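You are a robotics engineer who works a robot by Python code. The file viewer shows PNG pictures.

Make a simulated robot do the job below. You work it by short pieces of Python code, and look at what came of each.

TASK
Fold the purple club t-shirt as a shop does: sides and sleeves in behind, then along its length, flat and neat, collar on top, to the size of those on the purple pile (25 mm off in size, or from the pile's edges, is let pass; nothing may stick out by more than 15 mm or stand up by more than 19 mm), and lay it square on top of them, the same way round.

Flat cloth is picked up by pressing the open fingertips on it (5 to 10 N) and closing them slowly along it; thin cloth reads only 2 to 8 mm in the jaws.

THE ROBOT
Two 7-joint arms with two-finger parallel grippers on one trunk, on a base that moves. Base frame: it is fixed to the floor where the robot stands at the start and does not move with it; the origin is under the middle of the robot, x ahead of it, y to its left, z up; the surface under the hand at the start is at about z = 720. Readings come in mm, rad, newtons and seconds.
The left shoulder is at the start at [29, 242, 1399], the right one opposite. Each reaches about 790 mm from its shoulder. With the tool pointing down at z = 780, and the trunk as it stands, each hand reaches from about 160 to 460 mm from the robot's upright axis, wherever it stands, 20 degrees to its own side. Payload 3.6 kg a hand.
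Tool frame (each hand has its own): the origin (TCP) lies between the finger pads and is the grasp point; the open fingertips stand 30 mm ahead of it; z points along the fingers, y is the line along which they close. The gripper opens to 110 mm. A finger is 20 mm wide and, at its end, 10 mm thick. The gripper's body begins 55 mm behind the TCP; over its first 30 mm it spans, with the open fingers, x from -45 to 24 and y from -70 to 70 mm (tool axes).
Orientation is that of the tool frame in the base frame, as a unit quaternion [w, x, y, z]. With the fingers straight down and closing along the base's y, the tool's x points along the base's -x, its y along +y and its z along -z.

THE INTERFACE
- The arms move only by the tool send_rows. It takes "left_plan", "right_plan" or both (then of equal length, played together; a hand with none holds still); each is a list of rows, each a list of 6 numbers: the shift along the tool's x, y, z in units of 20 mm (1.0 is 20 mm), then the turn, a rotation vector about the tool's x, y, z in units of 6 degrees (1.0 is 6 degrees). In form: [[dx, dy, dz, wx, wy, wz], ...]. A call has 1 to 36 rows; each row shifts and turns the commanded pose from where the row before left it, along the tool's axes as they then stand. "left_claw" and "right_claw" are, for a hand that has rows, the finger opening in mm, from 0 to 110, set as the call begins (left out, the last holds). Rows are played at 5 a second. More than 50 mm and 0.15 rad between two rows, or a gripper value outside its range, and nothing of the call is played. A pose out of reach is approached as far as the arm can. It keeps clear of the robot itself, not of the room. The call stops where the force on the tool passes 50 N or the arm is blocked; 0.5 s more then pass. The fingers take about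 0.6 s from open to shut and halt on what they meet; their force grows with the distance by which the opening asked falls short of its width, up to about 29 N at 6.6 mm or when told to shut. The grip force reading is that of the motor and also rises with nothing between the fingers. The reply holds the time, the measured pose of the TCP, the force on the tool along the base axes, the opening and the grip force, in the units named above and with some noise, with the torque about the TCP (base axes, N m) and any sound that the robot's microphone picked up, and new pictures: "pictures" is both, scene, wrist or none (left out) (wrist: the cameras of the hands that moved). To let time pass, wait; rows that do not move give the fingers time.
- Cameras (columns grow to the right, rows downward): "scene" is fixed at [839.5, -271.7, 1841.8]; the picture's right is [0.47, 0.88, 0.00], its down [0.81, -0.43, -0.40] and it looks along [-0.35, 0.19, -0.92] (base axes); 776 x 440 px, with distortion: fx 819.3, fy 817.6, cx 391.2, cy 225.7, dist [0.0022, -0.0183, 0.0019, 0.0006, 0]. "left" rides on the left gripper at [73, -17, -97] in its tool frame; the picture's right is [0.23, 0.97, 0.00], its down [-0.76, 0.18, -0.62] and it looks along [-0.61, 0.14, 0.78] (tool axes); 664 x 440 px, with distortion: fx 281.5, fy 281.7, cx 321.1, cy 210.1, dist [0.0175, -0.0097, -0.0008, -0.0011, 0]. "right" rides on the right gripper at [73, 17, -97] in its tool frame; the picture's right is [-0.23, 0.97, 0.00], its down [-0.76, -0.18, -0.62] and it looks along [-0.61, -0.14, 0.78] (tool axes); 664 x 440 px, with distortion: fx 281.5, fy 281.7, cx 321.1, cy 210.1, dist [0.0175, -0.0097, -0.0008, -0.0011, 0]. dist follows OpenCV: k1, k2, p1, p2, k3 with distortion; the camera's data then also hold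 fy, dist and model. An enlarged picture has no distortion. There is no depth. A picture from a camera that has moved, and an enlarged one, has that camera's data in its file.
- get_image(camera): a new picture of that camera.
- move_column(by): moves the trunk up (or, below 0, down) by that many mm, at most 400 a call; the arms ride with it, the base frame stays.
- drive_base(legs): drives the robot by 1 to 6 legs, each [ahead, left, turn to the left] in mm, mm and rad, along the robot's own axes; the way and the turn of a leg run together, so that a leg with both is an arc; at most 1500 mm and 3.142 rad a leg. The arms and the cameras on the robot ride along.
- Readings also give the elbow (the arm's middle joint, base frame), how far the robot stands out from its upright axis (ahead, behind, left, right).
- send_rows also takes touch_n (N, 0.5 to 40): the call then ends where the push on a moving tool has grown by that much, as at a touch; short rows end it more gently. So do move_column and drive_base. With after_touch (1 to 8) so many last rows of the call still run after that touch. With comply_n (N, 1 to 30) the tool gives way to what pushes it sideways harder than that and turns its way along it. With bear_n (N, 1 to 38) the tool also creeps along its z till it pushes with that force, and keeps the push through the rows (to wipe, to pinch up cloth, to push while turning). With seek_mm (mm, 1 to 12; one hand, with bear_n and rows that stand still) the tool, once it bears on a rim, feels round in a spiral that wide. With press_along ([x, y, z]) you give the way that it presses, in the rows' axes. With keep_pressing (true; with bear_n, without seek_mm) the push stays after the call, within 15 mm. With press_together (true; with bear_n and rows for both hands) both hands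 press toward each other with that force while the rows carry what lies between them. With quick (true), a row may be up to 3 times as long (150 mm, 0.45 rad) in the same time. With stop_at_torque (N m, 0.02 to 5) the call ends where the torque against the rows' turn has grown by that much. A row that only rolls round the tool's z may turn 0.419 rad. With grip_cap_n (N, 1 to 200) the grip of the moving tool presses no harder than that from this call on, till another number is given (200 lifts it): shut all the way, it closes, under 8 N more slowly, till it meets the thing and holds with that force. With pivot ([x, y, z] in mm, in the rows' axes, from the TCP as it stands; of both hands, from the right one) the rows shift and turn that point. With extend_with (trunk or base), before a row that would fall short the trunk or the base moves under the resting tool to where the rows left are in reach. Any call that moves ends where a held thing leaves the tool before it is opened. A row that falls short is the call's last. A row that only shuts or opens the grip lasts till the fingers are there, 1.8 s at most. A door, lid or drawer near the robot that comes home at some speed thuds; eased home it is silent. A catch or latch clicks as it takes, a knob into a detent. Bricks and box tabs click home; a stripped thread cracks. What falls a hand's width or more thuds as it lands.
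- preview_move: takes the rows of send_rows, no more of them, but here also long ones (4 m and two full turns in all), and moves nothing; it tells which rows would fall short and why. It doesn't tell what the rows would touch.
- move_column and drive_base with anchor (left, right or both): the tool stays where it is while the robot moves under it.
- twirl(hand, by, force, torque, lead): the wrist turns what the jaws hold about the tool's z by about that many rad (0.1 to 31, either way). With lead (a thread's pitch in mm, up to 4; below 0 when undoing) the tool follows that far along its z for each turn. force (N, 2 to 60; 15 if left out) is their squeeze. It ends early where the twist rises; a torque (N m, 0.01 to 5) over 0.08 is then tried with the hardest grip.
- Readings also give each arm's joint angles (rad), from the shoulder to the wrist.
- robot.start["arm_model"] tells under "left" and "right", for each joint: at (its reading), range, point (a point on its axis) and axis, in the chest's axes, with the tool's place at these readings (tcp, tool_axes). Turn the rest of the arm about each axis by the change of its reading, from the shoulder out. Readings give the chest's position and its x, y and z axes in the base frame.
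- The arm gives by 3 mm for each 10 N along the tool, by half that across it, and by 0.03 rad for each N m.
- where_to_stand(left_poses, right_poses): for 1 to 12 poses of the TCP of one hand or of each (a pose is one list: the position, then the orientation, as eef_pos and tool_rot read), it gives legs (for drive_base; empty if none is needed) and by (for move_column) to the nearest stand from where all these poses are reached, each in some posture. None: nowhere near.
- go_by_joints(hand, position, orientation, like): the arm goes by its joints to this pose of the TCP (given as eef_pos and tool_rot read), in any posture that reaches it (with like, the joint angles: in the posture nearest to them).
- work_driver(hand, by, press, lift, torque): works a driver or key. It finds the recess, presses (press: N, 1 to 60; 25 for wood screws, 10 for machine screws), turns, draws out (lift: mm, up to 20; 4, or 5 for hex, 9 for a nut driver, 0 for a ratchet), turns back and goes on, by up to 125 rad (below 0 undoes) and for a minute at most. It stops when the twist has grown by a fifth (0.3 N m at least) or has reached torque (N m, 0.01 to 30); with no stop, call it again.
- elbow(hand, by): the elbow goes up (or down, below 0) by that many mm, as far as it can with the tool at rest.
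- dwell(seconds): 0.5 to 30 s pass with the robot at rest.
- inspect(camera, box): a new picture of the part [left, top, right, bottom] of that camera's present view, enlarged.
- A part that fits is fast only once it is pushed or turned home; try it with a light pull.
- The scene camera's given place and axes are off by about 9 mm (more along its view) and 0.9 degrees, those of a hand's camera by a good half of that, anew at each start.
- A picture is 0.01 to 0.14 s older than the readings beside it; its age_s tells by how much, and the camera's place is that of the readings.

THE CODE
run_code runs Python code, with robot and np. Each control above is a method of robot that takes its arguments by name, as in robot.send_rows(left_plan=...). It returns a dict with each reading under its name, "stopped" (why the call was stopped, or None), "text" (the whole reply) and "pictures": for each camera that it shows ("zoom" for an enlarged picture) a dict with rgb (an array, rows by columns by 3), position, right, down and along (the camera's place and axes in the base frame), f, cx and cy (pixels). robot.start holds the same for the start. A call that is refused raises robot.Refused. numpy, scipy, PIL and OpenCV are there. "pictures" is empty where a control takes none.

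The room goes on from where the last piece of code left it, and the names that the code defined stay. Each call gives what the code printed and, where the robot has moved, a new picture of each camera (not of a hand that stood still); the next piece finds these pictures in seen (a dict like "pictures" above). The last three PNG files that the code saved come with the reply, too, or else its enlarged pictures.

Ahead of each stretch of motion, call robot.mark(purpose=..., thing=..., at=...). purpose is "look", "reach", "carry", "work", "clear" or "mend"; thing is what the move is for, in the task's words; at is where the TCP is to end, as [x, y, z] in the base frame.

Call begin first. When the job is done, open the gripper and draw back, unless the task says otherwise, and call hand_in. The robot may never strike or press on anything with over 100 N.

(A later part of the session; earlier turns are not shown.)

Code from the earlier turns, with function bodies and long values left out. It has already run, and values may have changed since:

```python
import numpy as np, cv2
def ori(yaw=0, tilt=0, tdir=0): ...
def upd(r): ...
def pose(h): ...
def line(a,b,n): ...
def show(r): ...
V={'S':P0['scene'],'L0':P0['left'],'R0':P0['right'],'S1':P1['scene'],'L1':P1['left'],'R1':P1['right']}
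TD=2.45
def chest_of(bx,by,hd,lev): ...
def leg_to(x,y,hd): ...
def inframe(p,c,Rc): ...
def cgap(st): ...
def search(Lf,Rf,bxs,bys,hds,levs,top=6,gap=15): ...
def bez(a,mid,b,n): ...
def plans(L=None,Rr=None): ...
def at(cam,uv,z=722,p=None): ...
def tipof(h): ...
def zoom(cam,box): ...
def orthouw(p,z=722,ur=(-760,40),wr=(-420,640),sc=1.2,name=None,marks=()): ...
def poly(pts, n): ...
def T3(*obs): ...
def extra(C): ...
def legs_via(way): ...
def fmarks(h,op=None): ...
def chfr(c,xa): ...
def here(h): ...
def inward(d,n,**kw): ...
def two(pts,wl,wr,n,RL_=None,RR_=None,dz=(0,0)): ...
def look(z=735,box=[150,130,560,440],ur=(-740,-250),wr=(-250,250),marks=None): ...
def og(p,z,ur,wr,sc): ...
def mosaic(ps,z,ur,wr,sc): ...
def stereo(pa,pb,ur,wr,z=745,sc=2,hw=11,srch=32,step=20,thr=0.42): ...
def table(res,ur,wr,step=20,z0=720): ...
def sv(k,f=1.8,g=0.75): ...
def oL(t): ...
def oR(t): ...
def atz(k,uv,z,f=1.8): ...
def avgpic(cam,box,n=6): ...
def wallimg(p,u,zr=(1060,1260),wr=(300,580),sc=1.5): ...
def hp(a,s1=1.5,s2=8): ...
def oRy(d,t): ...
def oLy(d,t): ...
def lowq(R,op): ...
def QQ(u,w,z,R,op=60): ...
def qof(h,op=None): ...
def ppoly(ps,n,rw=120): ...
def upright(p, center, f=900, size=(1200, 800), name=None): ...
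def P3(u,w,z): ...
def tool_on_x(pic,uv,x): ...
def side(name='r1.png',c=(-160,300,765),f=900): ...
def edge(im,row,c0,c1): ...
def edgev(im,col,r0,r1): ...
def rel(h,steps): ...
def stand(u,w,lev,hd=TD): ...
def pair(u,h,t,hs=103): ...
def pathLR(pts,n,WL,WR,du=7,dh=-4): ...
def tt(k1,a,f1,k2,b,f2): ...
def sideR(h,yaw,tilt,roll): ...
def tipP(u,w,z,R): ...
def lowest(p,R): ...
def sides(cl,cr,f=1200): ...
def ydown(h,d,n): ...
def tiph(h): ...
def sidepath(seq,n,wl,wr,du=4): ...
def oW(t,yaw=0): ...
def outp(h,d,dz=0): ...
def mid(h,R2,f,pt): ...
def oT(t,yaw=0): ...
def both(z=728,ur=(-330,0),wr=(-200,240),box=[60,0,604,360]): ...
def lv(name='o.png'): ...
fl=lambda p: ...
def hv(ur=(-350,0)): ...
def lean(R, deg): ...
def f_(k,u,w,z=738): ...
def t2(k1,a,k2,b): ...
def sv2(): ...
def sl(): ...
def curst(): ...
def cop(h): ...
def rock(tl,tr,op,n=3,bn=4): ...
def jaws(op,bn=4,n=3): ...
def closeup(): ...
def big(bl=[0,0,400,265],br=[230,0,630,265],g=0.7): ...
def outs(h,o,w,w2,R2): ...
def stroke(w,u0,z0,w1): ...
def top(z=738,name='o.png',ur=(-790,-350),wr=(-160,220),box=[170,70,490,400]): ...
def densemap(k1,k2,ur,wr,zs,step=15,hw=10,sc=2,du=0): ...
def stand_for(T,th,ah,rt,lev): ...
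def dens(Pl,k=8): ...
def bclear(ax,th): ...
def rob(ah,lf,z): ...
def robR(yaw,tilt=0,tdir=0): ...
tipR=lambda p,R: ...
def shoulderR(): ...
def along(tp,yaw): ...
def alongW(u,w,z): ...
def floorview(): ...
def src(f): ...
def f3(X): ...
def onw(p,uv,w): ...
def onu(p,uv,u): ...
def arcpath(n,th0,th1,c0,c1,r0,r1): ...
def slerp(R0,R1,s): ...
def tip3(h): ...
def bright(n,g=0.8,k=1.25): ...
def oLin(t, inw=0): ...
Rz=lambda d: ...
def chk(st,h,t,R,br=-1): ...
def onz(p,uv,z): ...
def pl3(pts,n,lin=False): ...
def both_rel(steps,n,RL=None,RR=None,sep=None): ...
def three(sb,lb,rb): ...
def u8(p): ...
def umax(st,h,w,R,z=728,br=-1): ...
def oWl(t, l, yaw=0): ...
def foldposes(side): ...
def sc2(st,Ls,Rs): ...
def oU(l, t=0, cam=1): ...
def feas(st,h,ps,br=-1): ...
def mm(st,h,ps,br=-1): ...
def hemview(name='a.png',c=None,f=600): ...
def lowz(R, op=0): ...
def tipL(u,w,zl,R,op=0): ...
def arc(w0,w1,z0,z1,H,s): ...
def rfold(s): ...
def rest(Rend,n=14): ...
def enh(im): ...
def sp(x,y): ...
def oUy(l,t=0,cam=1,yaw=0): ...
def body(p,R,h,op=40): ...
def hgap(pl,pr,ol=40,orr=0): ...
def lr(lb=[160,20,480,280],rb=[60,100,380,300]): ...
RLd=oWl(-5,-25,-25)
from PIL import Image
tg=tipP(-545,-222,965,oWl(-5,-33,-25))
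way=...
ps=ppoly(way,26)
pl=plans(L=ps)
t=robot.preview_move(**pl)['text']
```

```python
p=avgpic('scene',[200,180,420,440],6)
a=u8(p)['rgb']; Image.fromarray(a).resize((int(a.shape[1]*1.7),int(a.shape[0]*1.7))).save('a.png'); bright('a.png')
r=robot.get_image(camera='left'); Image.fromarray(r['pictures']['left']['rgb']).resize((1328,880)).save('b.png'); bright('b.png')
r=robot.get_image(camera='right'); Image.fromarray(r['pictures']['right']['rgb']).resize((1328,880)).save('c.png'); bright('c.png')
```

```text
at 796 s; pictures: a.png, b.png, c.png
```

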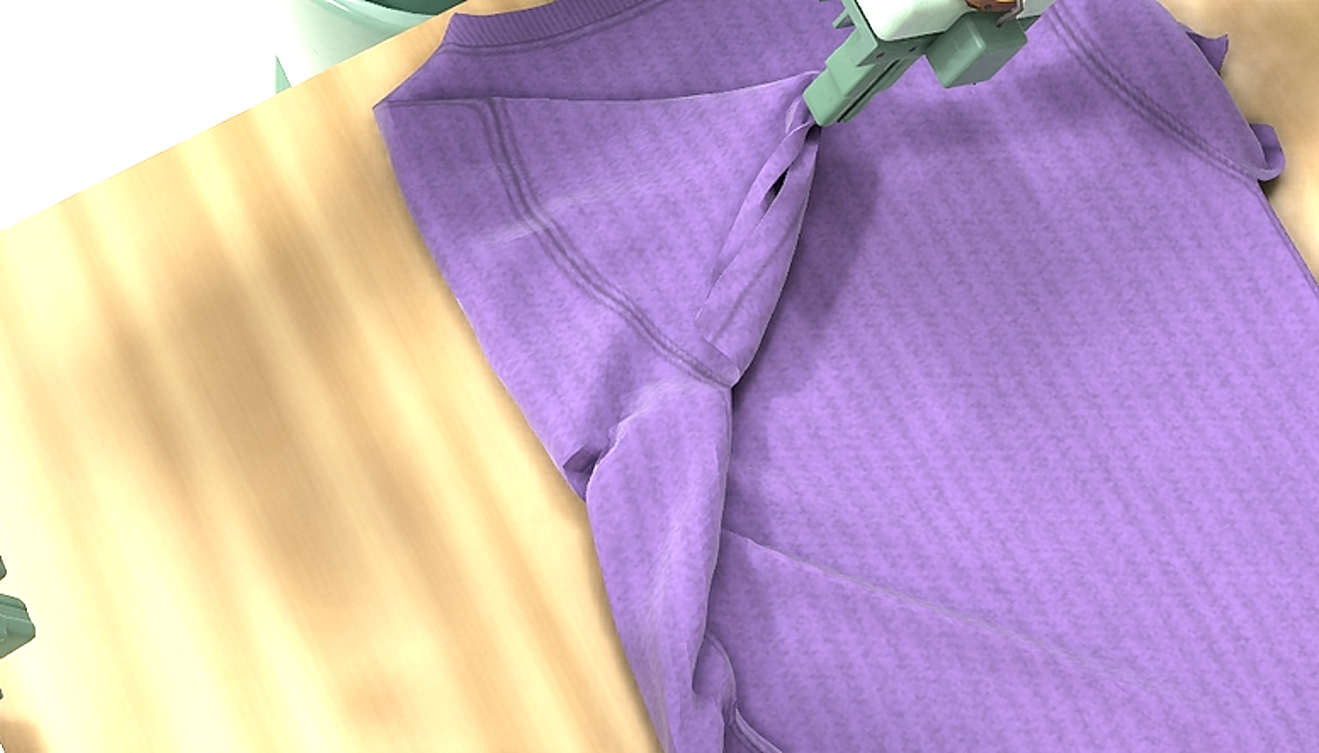

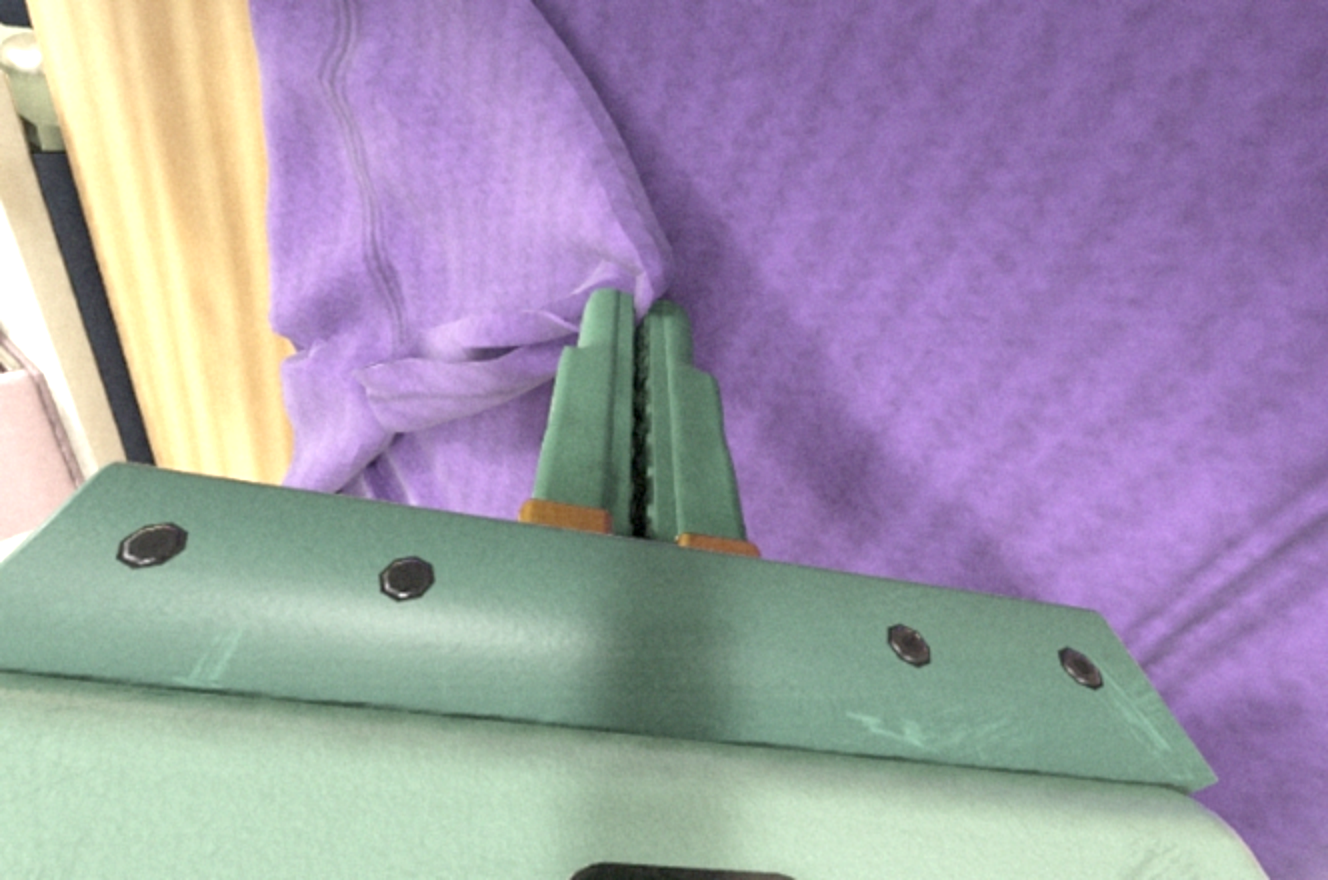

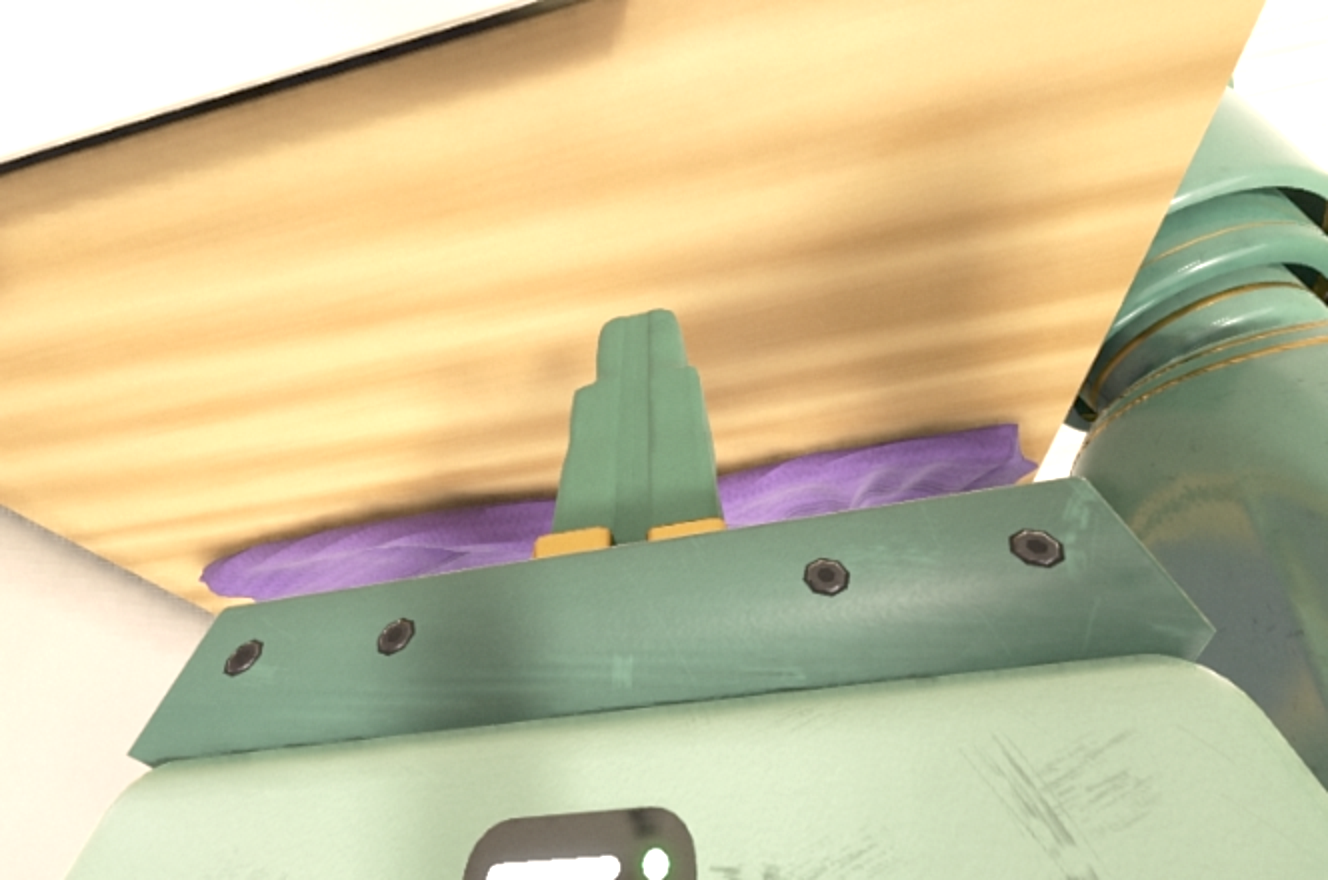

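```python
V['s']=u8(avgpic('scene',[270,200,390,360],6)); V['l']=u8(avgpic('left',[120,110,360,270],6))
Image.fromarray(V['s']['rgb']).resize((V['s']['rgb'].shape[1]*2,V['s']['rgb'].shape[0]*2),Image.BICUBIC).save('a.png'); bright('a.png')
Image.fromarray(V['l']['rgb']).resize((V['l']['rgb'].shape[1]*2,V['l']['rgb'].shape[0]*2),Image.BICUBIC).save('b.png'); bright('b.png',0.9,1.1)
print(V['s']['rgb'].shape,V['l']['rgb'].shape)
```

```text
(443, 776, 3) (441, 664, 3)
at 796 s; pictures: a.png, b.png
```

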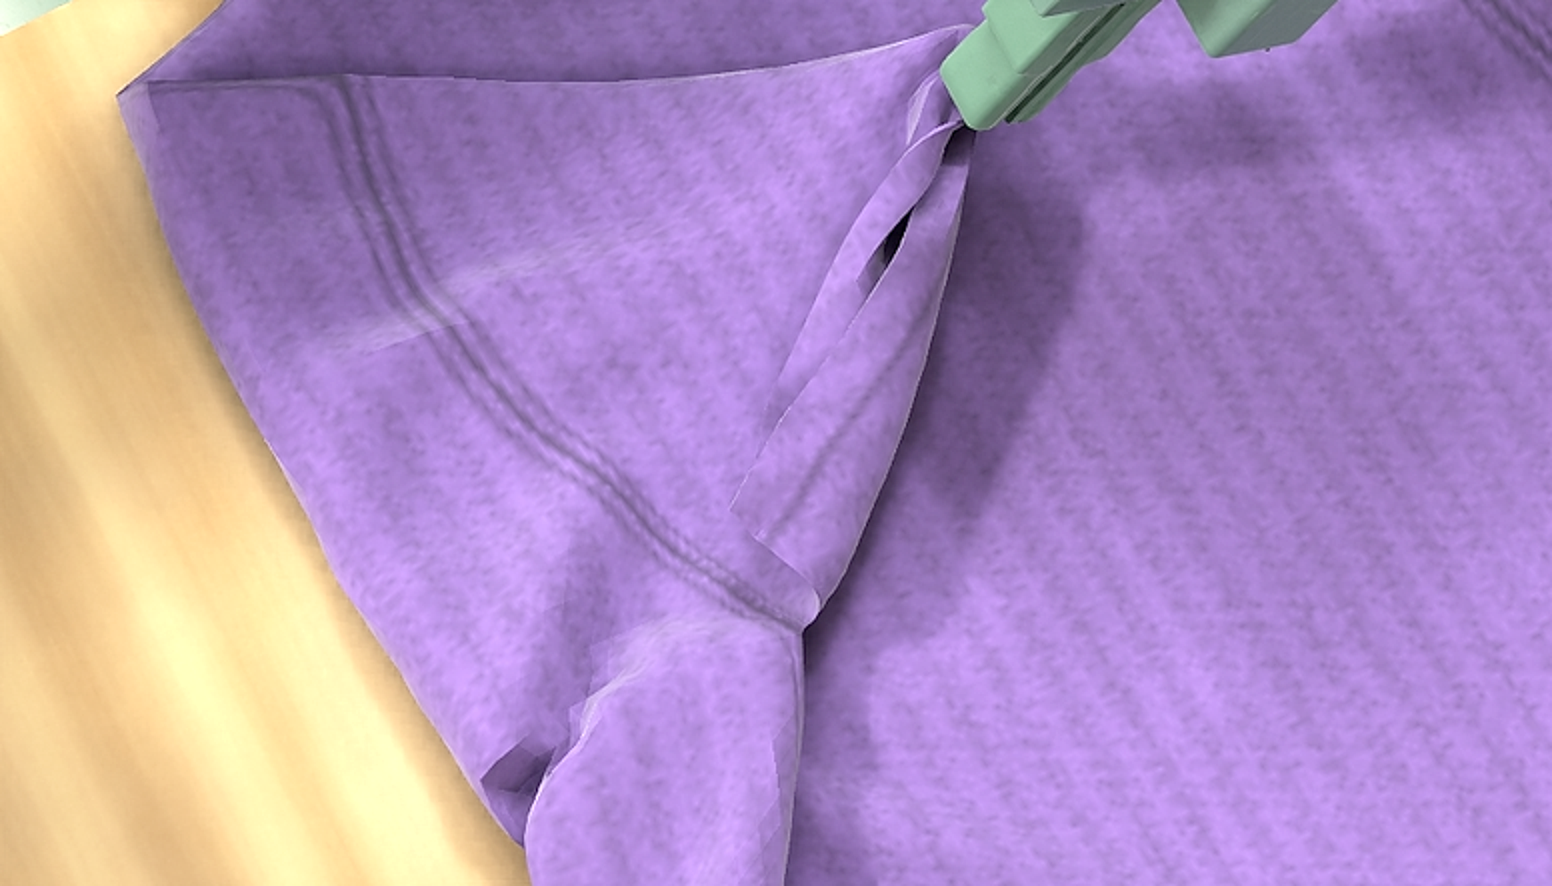

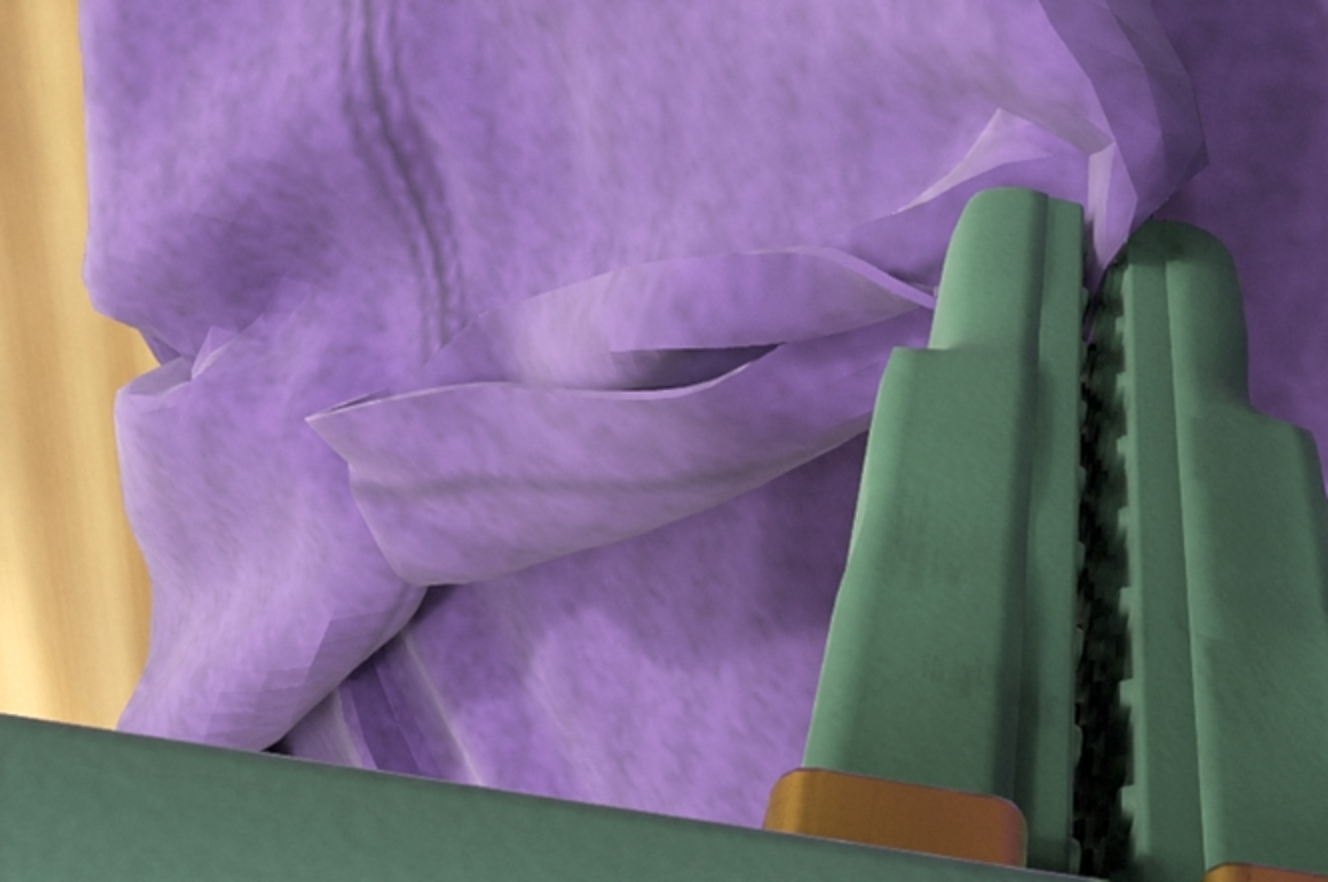

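```python
print('corner',tt('s',(730,508),2,'l',(306,418),2))
print('stitch',tt('s',(758,540),2,'l',(350,465),2))
print('armpit',tt('s',(810,612),2,'l',(425,586),2))
print('notch',tt('s',(482,778),2,'l',(90,300),2))
print('slit end',tt('s',(858,290),2,'l',(612,350),2))
print('top corner',tt('s',(968,25),2,'l',(1208,163),2))
print('pucker',tt('s',(912,95),2,'l',(1000,108),2))
```

```text
corner ([-478.7, -13.2, 760.0], [[1.1, 0.4], [-1.4, -1.9]])
stitch ([-469.8, -10.9, 754.8], [[0.3, 0.1], [-0.4, -0.6]])
armpit ([-448.2, -6.7, 746.6], [[3.2, 0.8], [-3.3, -4.4]])
notch ([-453.0, -98.8, 743.2], [[0.3, 0.1], [-0.4, -0.5]])
slit end ([-515.4, 42.6, 758.6], [[0.3, 0.1], [-0.4, -0.7]])
top corner ([-565.7, 105.6, 757.6], [[5.2, 1.0], [-8.9, -14.5]])
pucker ([-559.1, 82.5, 752.0], [[1.3, 0.4], [-2.1, -3.6]])
at 796 s; pictures: none, as the robot has not moved
```

```python
L=line(pose('left'),tipP(-522,108,752,oWl(-5,-35,0)),14)
Rr=ppoly([pose('right'),tipP(-370,-200,880,oUy(8,0,1,0)),tipP(-290,-50,870,oUy(5,0,1,0))],14)
pl=plans(L=L,Rr=Rr)
t=robot.preview_move(**pl)['text']; print(t[:500], min(hgap(a,b) for a,b in zip(L,Rr)), np.abs(np.array(pl['right_plan'])).max(0))
```

```text
every row is in reach 182.43370517237213 [1.30495171 0.87529325 0.26948069 0.00794545 0.0877337  0.0032434 ]
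at 796 s; pictures: scene
```

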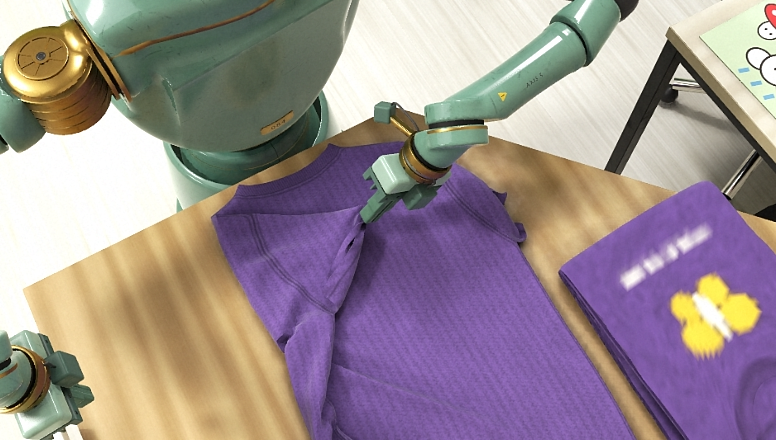

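```python
L=line(pose('left'),tipP(-525,100,750,oWl(-5,-35,0)),14)
Rr=ppoly([pose('right'),tipP(-370,-200,880,oUy(8,0,1,0)),tipP(-280,-30,860,oUy(5,0,1,0))],14)
pl=plans(L=L,Rr=Rr)
t=robot.preview_move(**pl)['text']; print(t[:300])
if 'every row' in t:
    robot.mark(purpose='reach',thing="right side seam of the purple t-shirt",at=[float(x) for x in Rr[-1][0]])
    r=robot.send_rows(right_claw=40,**pl); upd(r); show(r)
    V['r']=u8(avgpic('right',[0,0,664,300],4)); a=V['r']['rgb']
    Image.fromarray(a).resize((a.shape[1]*2,a.shape[0]*2),Image.BICUBIC).save('a.png'); bright('a.png',0.85,1.15)
    orthouw(V['r'],732,(-560,20),(-250,100),1.8,'b.png'); bright('b.png',0.85,1.15)
```

```text
every row is in reach
t 799.6 stopped: None
left [407.1 -76.6 774.3] z [-0.06 -0.58 -0.81] y [-0.04  0.82 -0.58] F [-0.4, 0.5, -0.3] open 2.2 grip 29.3 elbow [314.8, 303.9, 944.7] q [1.59, 0.684, -1.557, 2.136, 1.84, -1.141, 1.55]
right [ 654.2 -215.1  890.4] z [-0.01  0.09 -1.  ] y [-1.   -0.04  0.  ] F [0.4, 0.2, 0.0] open 40.0 grip 0.0 elbow [473.0, -454.9, 1044.9] q [1.965, 0.473, -1.494, 1.307, 2.304, -1.974, 0.028]
base [-3.3, -166.8, 0.154] chest [114.3, -148.2, 1029.3] [0.9359, 0.1423, -0.3223] travel [-144.0, 619.0] out [700.0, 300.0, 480.0, 420.0]
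["left joints allow a turn about the tool's z of: [4.712, -2.618]", "right joints allow a turn about the tool's z of: [3.491, -3.491]"]
at 800 s; pictures: scene, right, left, a.png, b.png
```

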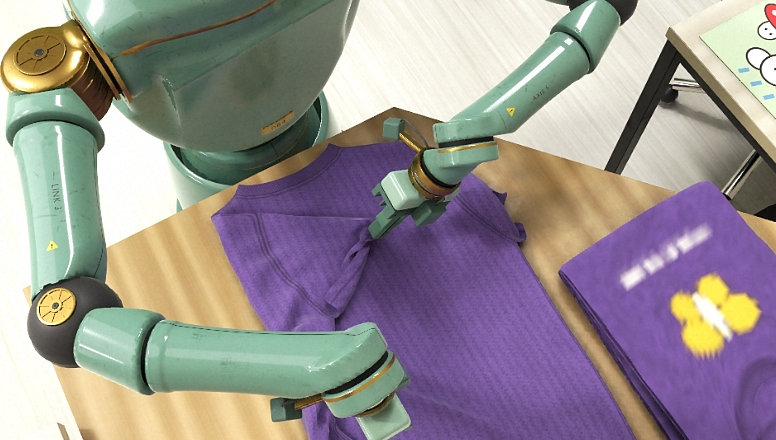

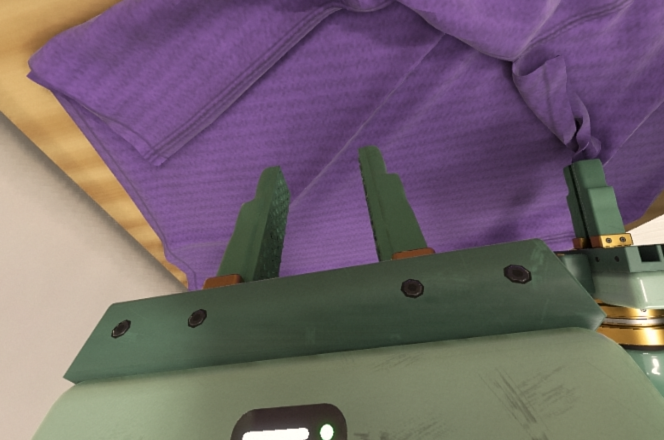

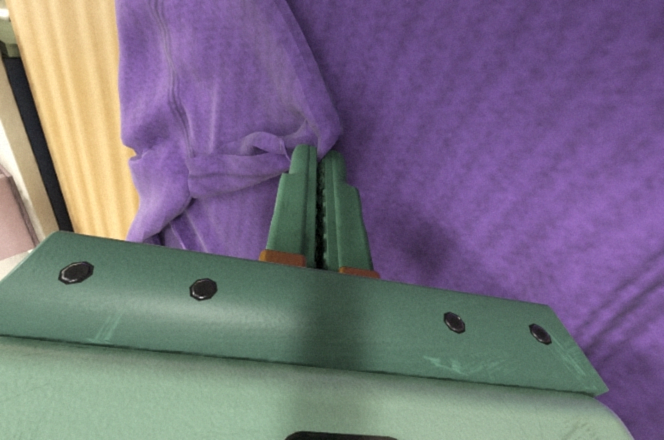

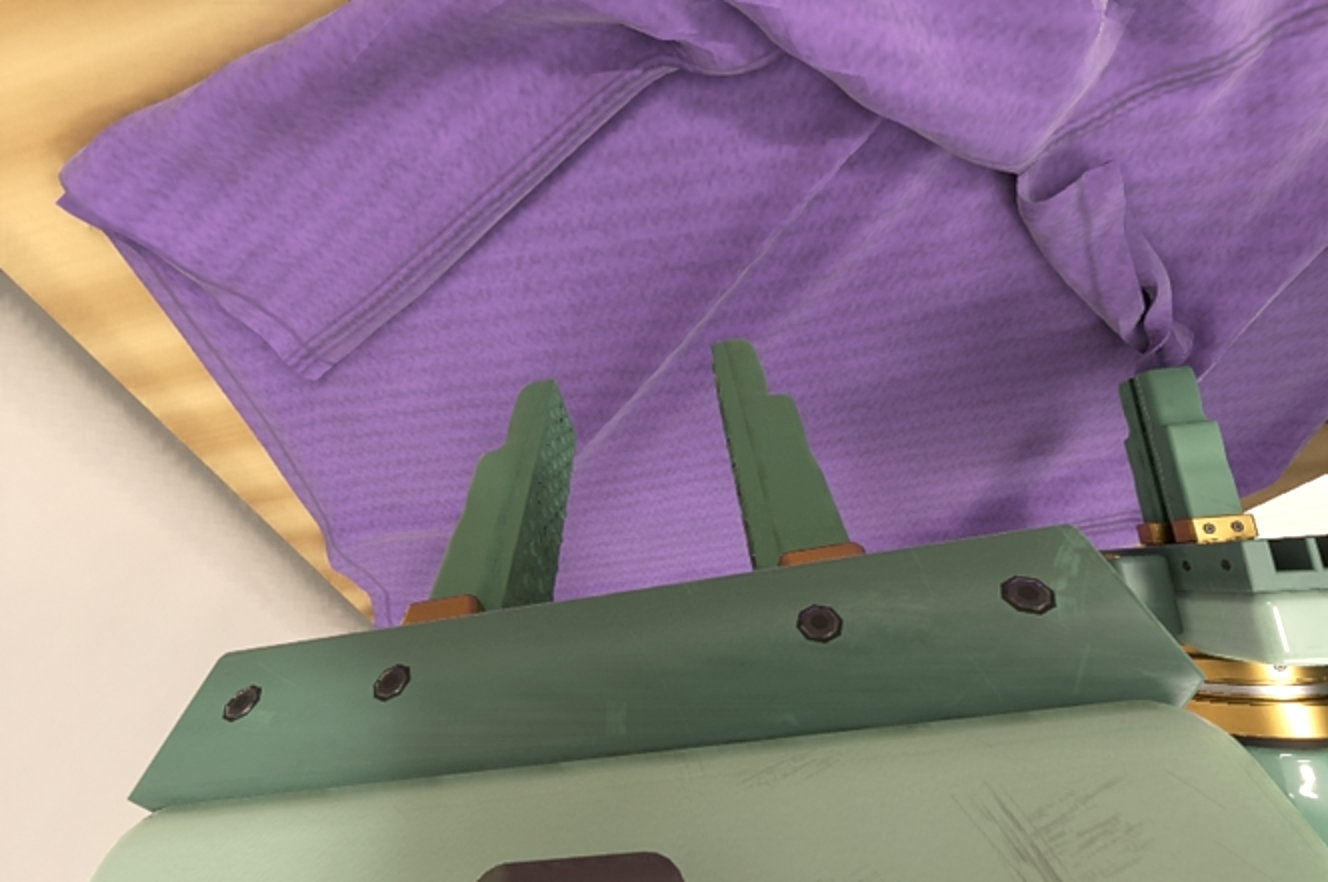

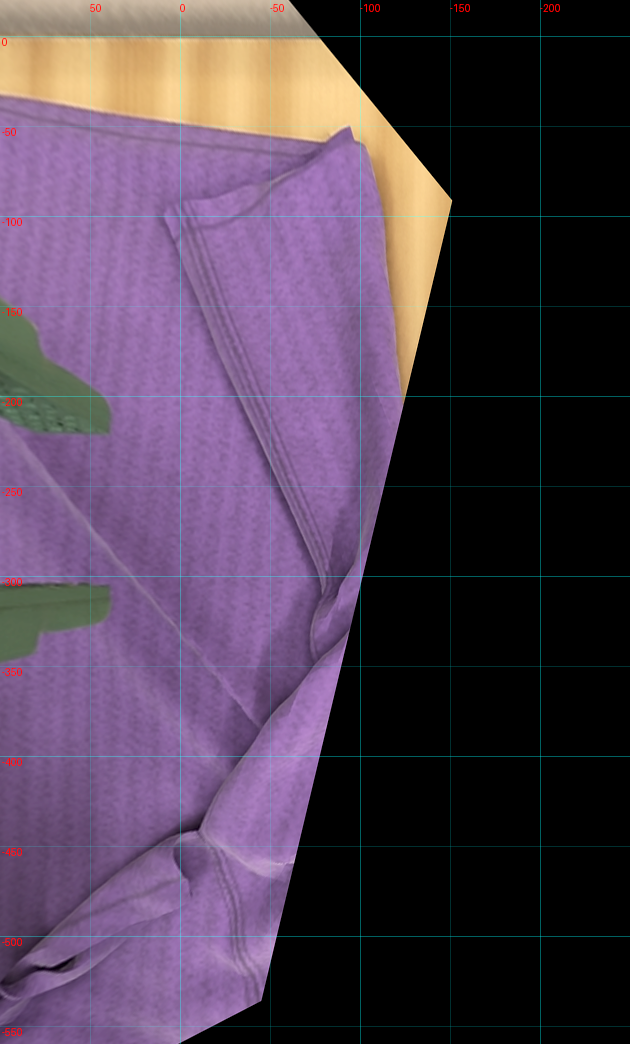

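```python
for t_ in (22,28,34):
    Rg=oWl(t_,0,20); Re=oWl(t_+4,0,0)
    pre=tipL(-125,-3,775,Rg,40); g=tipL(-108,0,727,Rg,40); e=tipL(-62,-2,745,Re,0)
    ps=line(pose('right'),pre,14)+line(pre,g,4)+line(g,e,5)
    print(t_,robot.preview_move(**plans(Rr=ps))['text'][:330])
print(np.round(f3(onz(V['r'],(318/2,378/2),730)),1),np.round(f3(onz(V['r'],(283/2,358/2),732)),1),np.round(f3(onz(V['r'],(672/2,68/2),732)),1))
```

```text
22 right hand would fall short: row 17, 18, 19, 20, 21, 22, 23 (row 17: the arm is stretched; short by 16.0 mm and 0.0 rad; the last pose is in reach with the trunk moved by -100.0 mm; with extend_with the robot looks for a place from which the rows are in reach)
28 right hand would fall short: row 20, 21, 22, 23 (row 20: the arm is stretched; short by 7.0 mm and 0.052 rad; the last pose is in reach with the trunk moved by -50.0 mm; with extend_with the robot looks for a place from which the rows are in reach)
34 right hand would fall short: row 22, 23 (row 22: the arm is stretched; short by 5.0 mm and 0.035 rad; the last pose is in reach with the trunk moved by -100.0 mm; with extend_with the robot looks for a place from which the rows are in reach)
[-100.   10.  730.] [-92.  -6. 732.] [-308.  -79.  732.]
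at 800 s; pictures: scene
```

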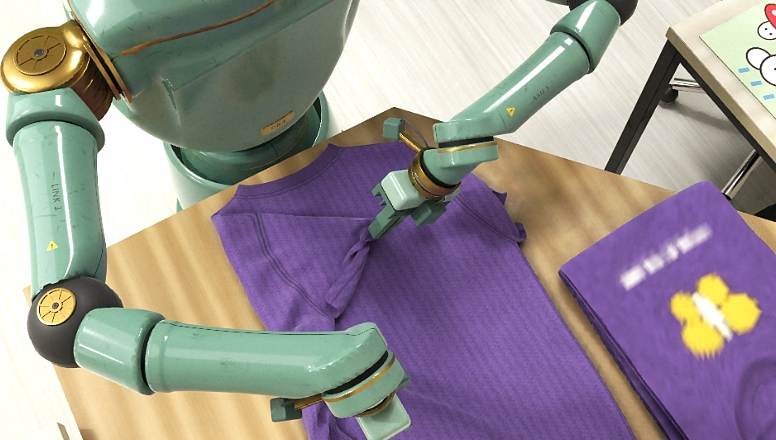

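```python
for t_,te,le in ((30,40,10),(30,42,18),(32,46,15),(30,36,20)):
    Rg=oWl(t_,0,20); Re=oWl(te,le,0)
    pre=tipL(-130,-3,775,Rg,40); g=tipL(-112,-2,727,Rg,40); e=tipL(-64,-2,742,Re,0)
    ps=line(pose('right'),pre,14)+line(pre,g,4)+line(g,e,6)
    print(t_,te,le,robot.preview_move(**plans(Rr=ps))['text'][:230])
```

```text
30 40 10 every row is in reach
30 42 18 every row is in reach
32 46 15 every row is in reach
30 36 20 every row is in reach
at 800 s; pictures: scene
```

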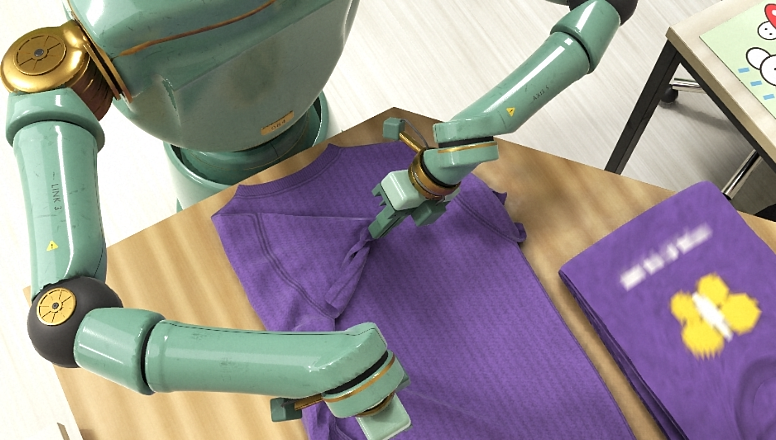

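```python
Rg=ori(TD+20,30,TD+20); Re=oWl(38,12,0)
pre=tipL(-128,-8,768,Rg,40); g=tipL(-112,-2,727,Rg,40); e=tipL(-64,-2,742,Re,0)
ps=line(pose('right'),pre,15)
print(robot.preview_move(**plans(Rr=ps+line(pre,g,4)+line(g,e,6)))['text'][:230], lowest(*g), lowest(*e), np.abs(np.array(plans(Rr=ps)['right_plan'])).max(0))
t=robot.preview_move(**plans(Rr=ps+line(pre,g,4)+line(g,e,6)))['text']
if 'every row' in t:
    robot.mark(purpose='reach',thing="hem corner of the right side flap",at=[float(x) for x in g[0]])
    r=robot.send_rows(right_claw=40,**plans(Rr=ps)); upd(r); show(r)
    V['r2']=u8(avgpic('right',[100,0,564,300],4)); a=V['r2']['rgb']
    Image.fromarray(a).resize((a.shape[1]*2,a.shape[0]*2),Image.BICUBIC).save('a.png'); bright('a.png',0.85,1.15)
    orthouw(V['r2'],730,(-330,20),(-180,120),3,'b.png'); bright('b.png',0.85,1.15)
```

```text
every row is in reach [[-195.0, 42.0, 794.0], [-148.0, -89.0, 794.0]] [[-135.0, -81.0, 787.0], [-154.0, -86.0, 810.0]] [0.27197934 0.47100496 0.51631699 0.29785859 0.30020517 0.93159141]
t 803.0 stopped: None
left [407.2 -76.5 774.3] z [-0.06 -0.58 -0.81] y [-0.04  0.82 -0.58] F [-0.5, 0.4, -0.3] open 2.2 grip 29.5 elbow [315.1, 303.0, 945.0] q [1.588, 0.684, -1.559, 2.136, 1.838, -1.14, 1.548]
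right [ 792.8 -190.1  798.4] z [ 0.46  0.19 -0.87] y [-0.39  0.92 -0.  ] F [-0.1, 0.1, 0.0] open 40.0 grip 0.1 elbow [479.1, -407.0, 986.9] q [1.772, 0.314, -1.532, 0.935, 1.581, -1.196, 0.775]
base [-3.3, -166.8, 0.154] chest [114.2, -148.2, 1029.9] [0.9361, 0.1424, -0.3217] travel [-144.0, 619.0] out [810.0, 300.0, 480.0, 380.0]
["right joints allow a turn about the tool's z of: [2.094, -3.665]"]
at 803 s; pictures: scene, right, a.png, b.png
```

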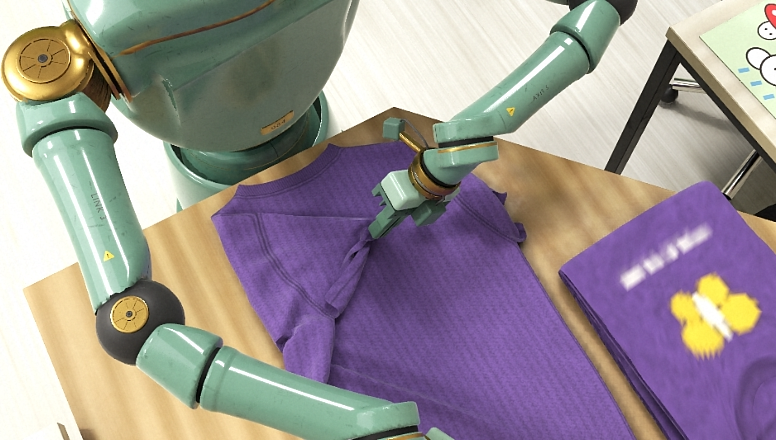

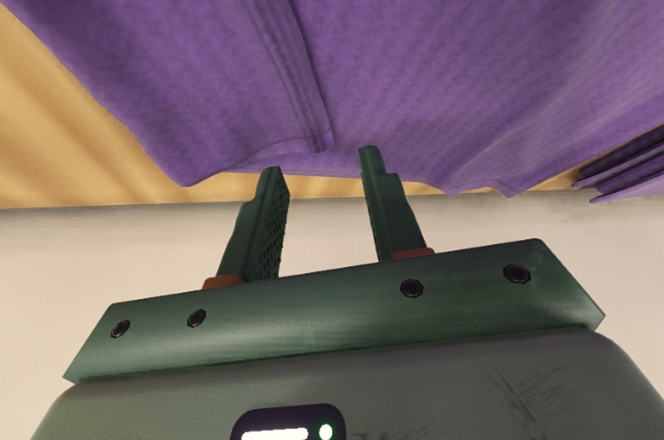

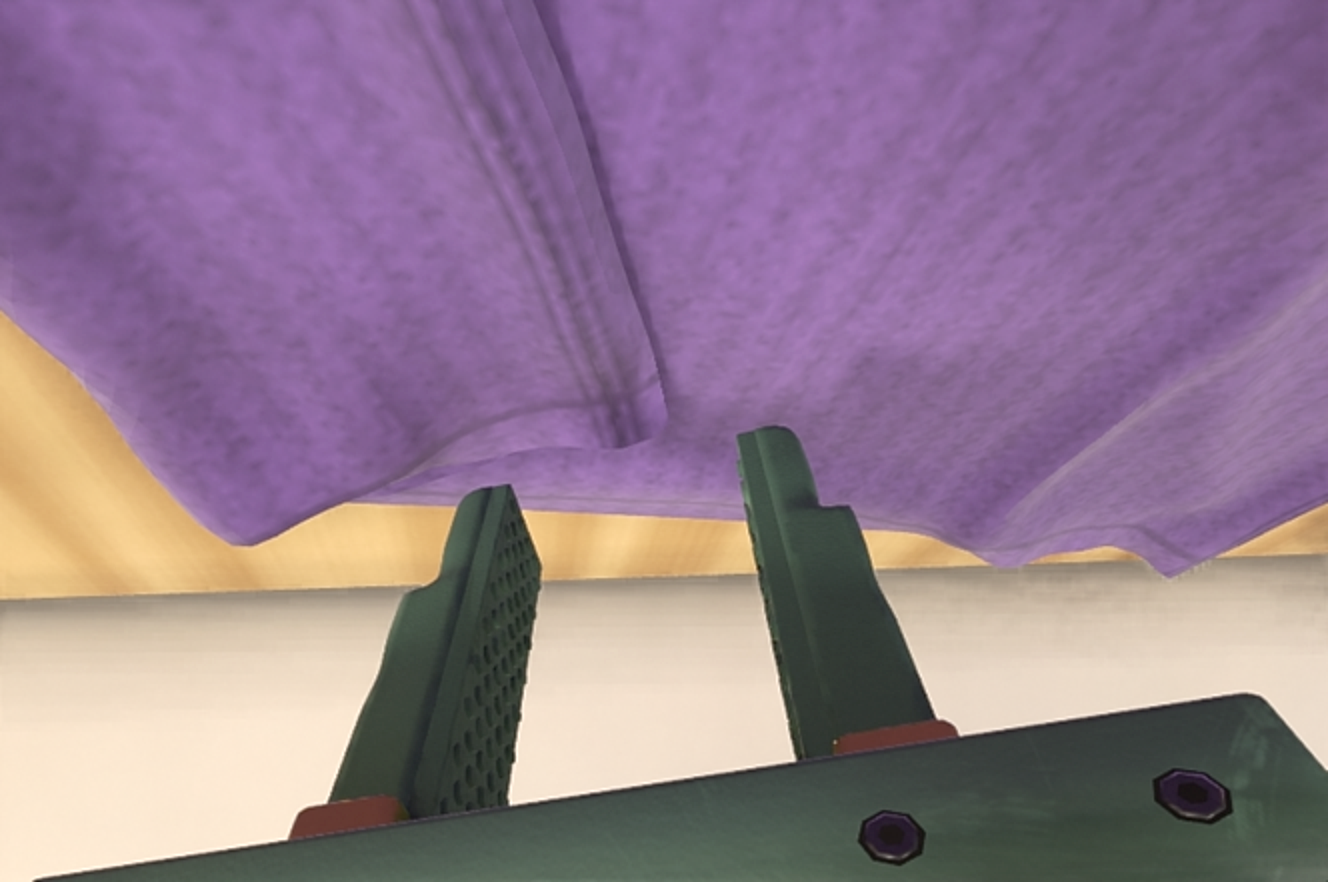

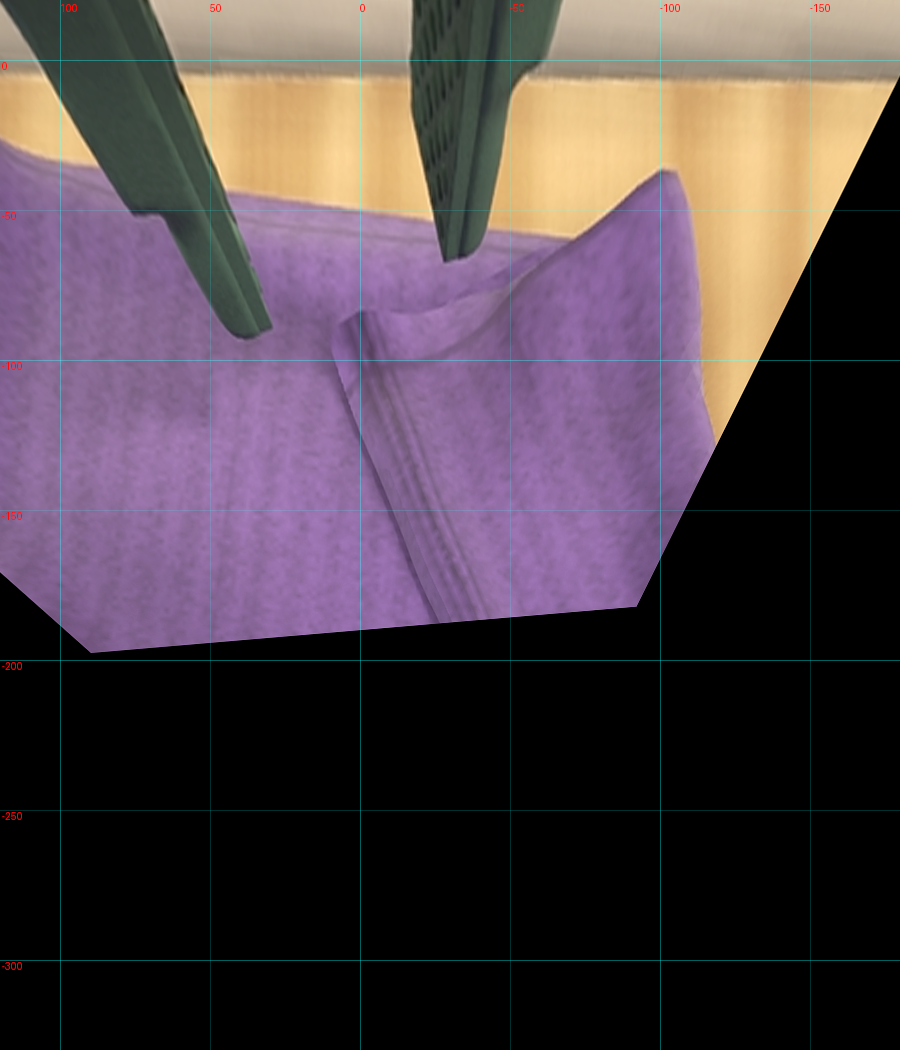

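```python
g=tipL(-108,0,728,Rg,40)
r=robot.send_rows(**plans(Rr=line(pose('right'),g,6))); upd(r); show(r)
r=robot.send_rows(right_plan=[[0]*6]*6,right_claw=0,grip_cap_n=25); upd(r); show(r)
V['r3']=u8(avgpic('right',[100,0,564,300],3)); a=V['r3']['rgb']
Image.fromarray(a).resize((a.shape[1]*2,a.shape[0]*2),Image.BICUBIC).save('a.png'); bright('a.png',0.8,1.2)
```

```text
t 804.5 stopped: None
left [407.2 -76.4 774.3] z [-0.06 -0.58 -0.81] y [-0.04  0.82 -0.58] F [-0.4, 0.4, -0.2] open 2.2 grip 29.4 elbow [315.1, 303.0, 945.0] q [1.588, 0.684, -1.559, 2.136, 1.838, -1.14, 1.548]
right [ 811.6 -181.3  758.9] z [ 0.46  0.19 -0.87] y [-0.38  0.93 -0.  ] F [-0.4, -0.1, 0.1] open 40.0 grip 0.0 elbow [475.1, -361.2, 966.1] q [1.703, 0.168, -1.499, 0.642, 1.571, -1.098, 0.595]
base [-3.3, -166.8, 0.154] chest [114.1, -148.0, 1029.9] [0.9361, 0.1423, -0.3217] travel [-144.0, 619.0] out [830.0, 300.0, 480.0, 330.0]
["right joints allow a turn about the tool's z of: [2.443, -3.491]"]
t 807.3 stopped: None
left [407.1 -76.4 774.3] z [-0.06 -0.58 -0.81] y [-0.04  0.82 -0.58] F [-0.3, 0.4, -0.1] open 2.2 grip 29.1 elbow [315.1, 303.0, 945.0] q [1.588, 0.684, -1.559, 2.136, 1.838, -1.14, 1.548]
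right [ 811.9 -180.9  758.9] z [ 0.46  0.19 -0.87] y [-0.38  0.93 -0.  ] F [-0.2, 0.1, 0.3] open 1.9 grip 29.0 elbow [475.0, -359.0, 966.0] q [1.703, 0.159, -1.496, 0.628, 1.574, -1.101, 0.588]
base [-3.3, -166.8, 0.154] chest [114.0, -148.1, 1029.9] [0.9361, 0.1424, -0.3216] travel [-144.0, 619.0] out [820.0, 300.0, 480.0, 330.0]
["right joints allow a turn about the tool's z of: [2.443, -3.491]"]
at 807 s; pictures: scene, right, a.png
```

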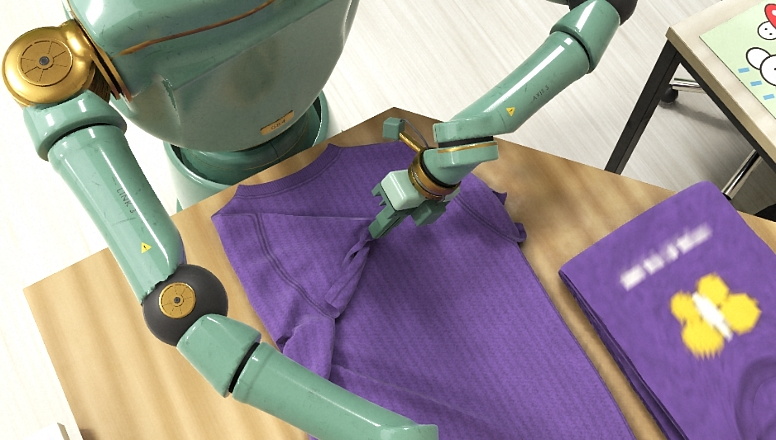

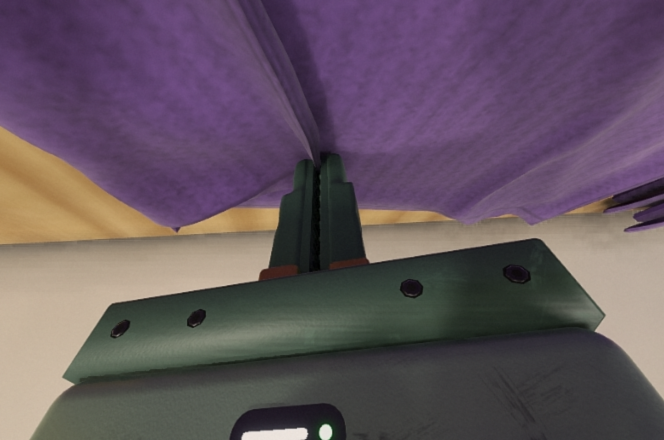

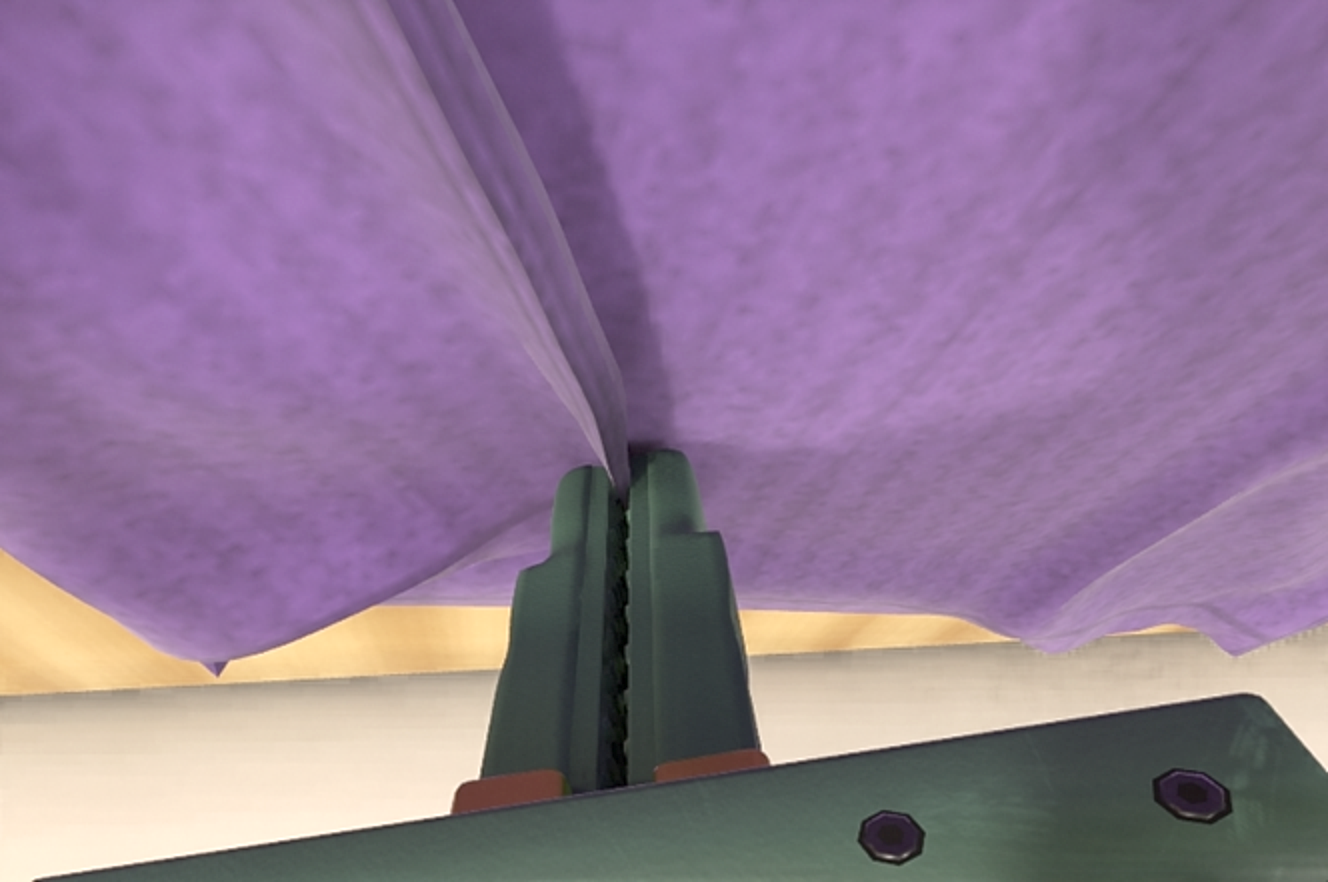

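```python
Re=oWl(38,12,0)
e=tipL(-64,-14,765,Re,0)
ps=ppoly([pose('right'),tipL(-98,-2,758,slerp(Rg,Re,0.35),0),e],9)
t=robot.preview_move(**plans(Rr=ps))['text']; print(t[:200])
if 'every row' in t:
    robot.mark(purpose='work',thing="right side flap of the purple t-shirt",at=[float(x) for x in e[0]])
    r=robot.send_rows(**plans(Rr=ps)); upd(r); show(r)
    V['r3']=u8(avgpic('right',[0,0,664,300],3)); a=V['r3']['rgb']
    Image.fromarray(a).resize((a.shape[1]*2,a.shape[0]*2),Image.BICUBIC).save('a.png'); bright('a.png',0.8,1.2)
    p=avgpic('scene',[140,100,560,440],4)
    orthouw(u8(p),730,(-760,-150),(-250,330),1.8,'b.png'); bright('b.png')
```

```text
every row is in reach
t 809.7 stopped: None
left [407.2 -76.5 774.3] z [-0.06 -0.58 -0.81] y [-0.04  0.82 -0.58] F [-0.4, 0.5, -0.2] open 2.2 grip 28.5 elbow [315.1, 303.0, 945.0] q [1.588, 0.684, -1.559, 2.136, 1.838, -1.14, 1.548]
right [ 851.6 -194.   796.6] z [ 0.61  0.19 -0.77] y [-0.04  0.98  0.21] F [-0.5, 0.2, 0.0] open 1.9 grip 29.0 elbow [477.1, -358.1, 976.2] q [1.733, 0.159, -1.473, 0.571, 1.44, -0.941, 0.946]
base [-3.3, -166.8, 0.154] chest [114.1, -148.2, 1029.9] [0.9361, 0.1424, -0.3217] travel [-144.0, 619.0] out [860.0, 300.0, 480.0, 330.0]
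["right joints allow a turn about the tool's z of: [2.094, -3.84]"]
at 810 s; pictures: scene, right, a.png, b.png
```

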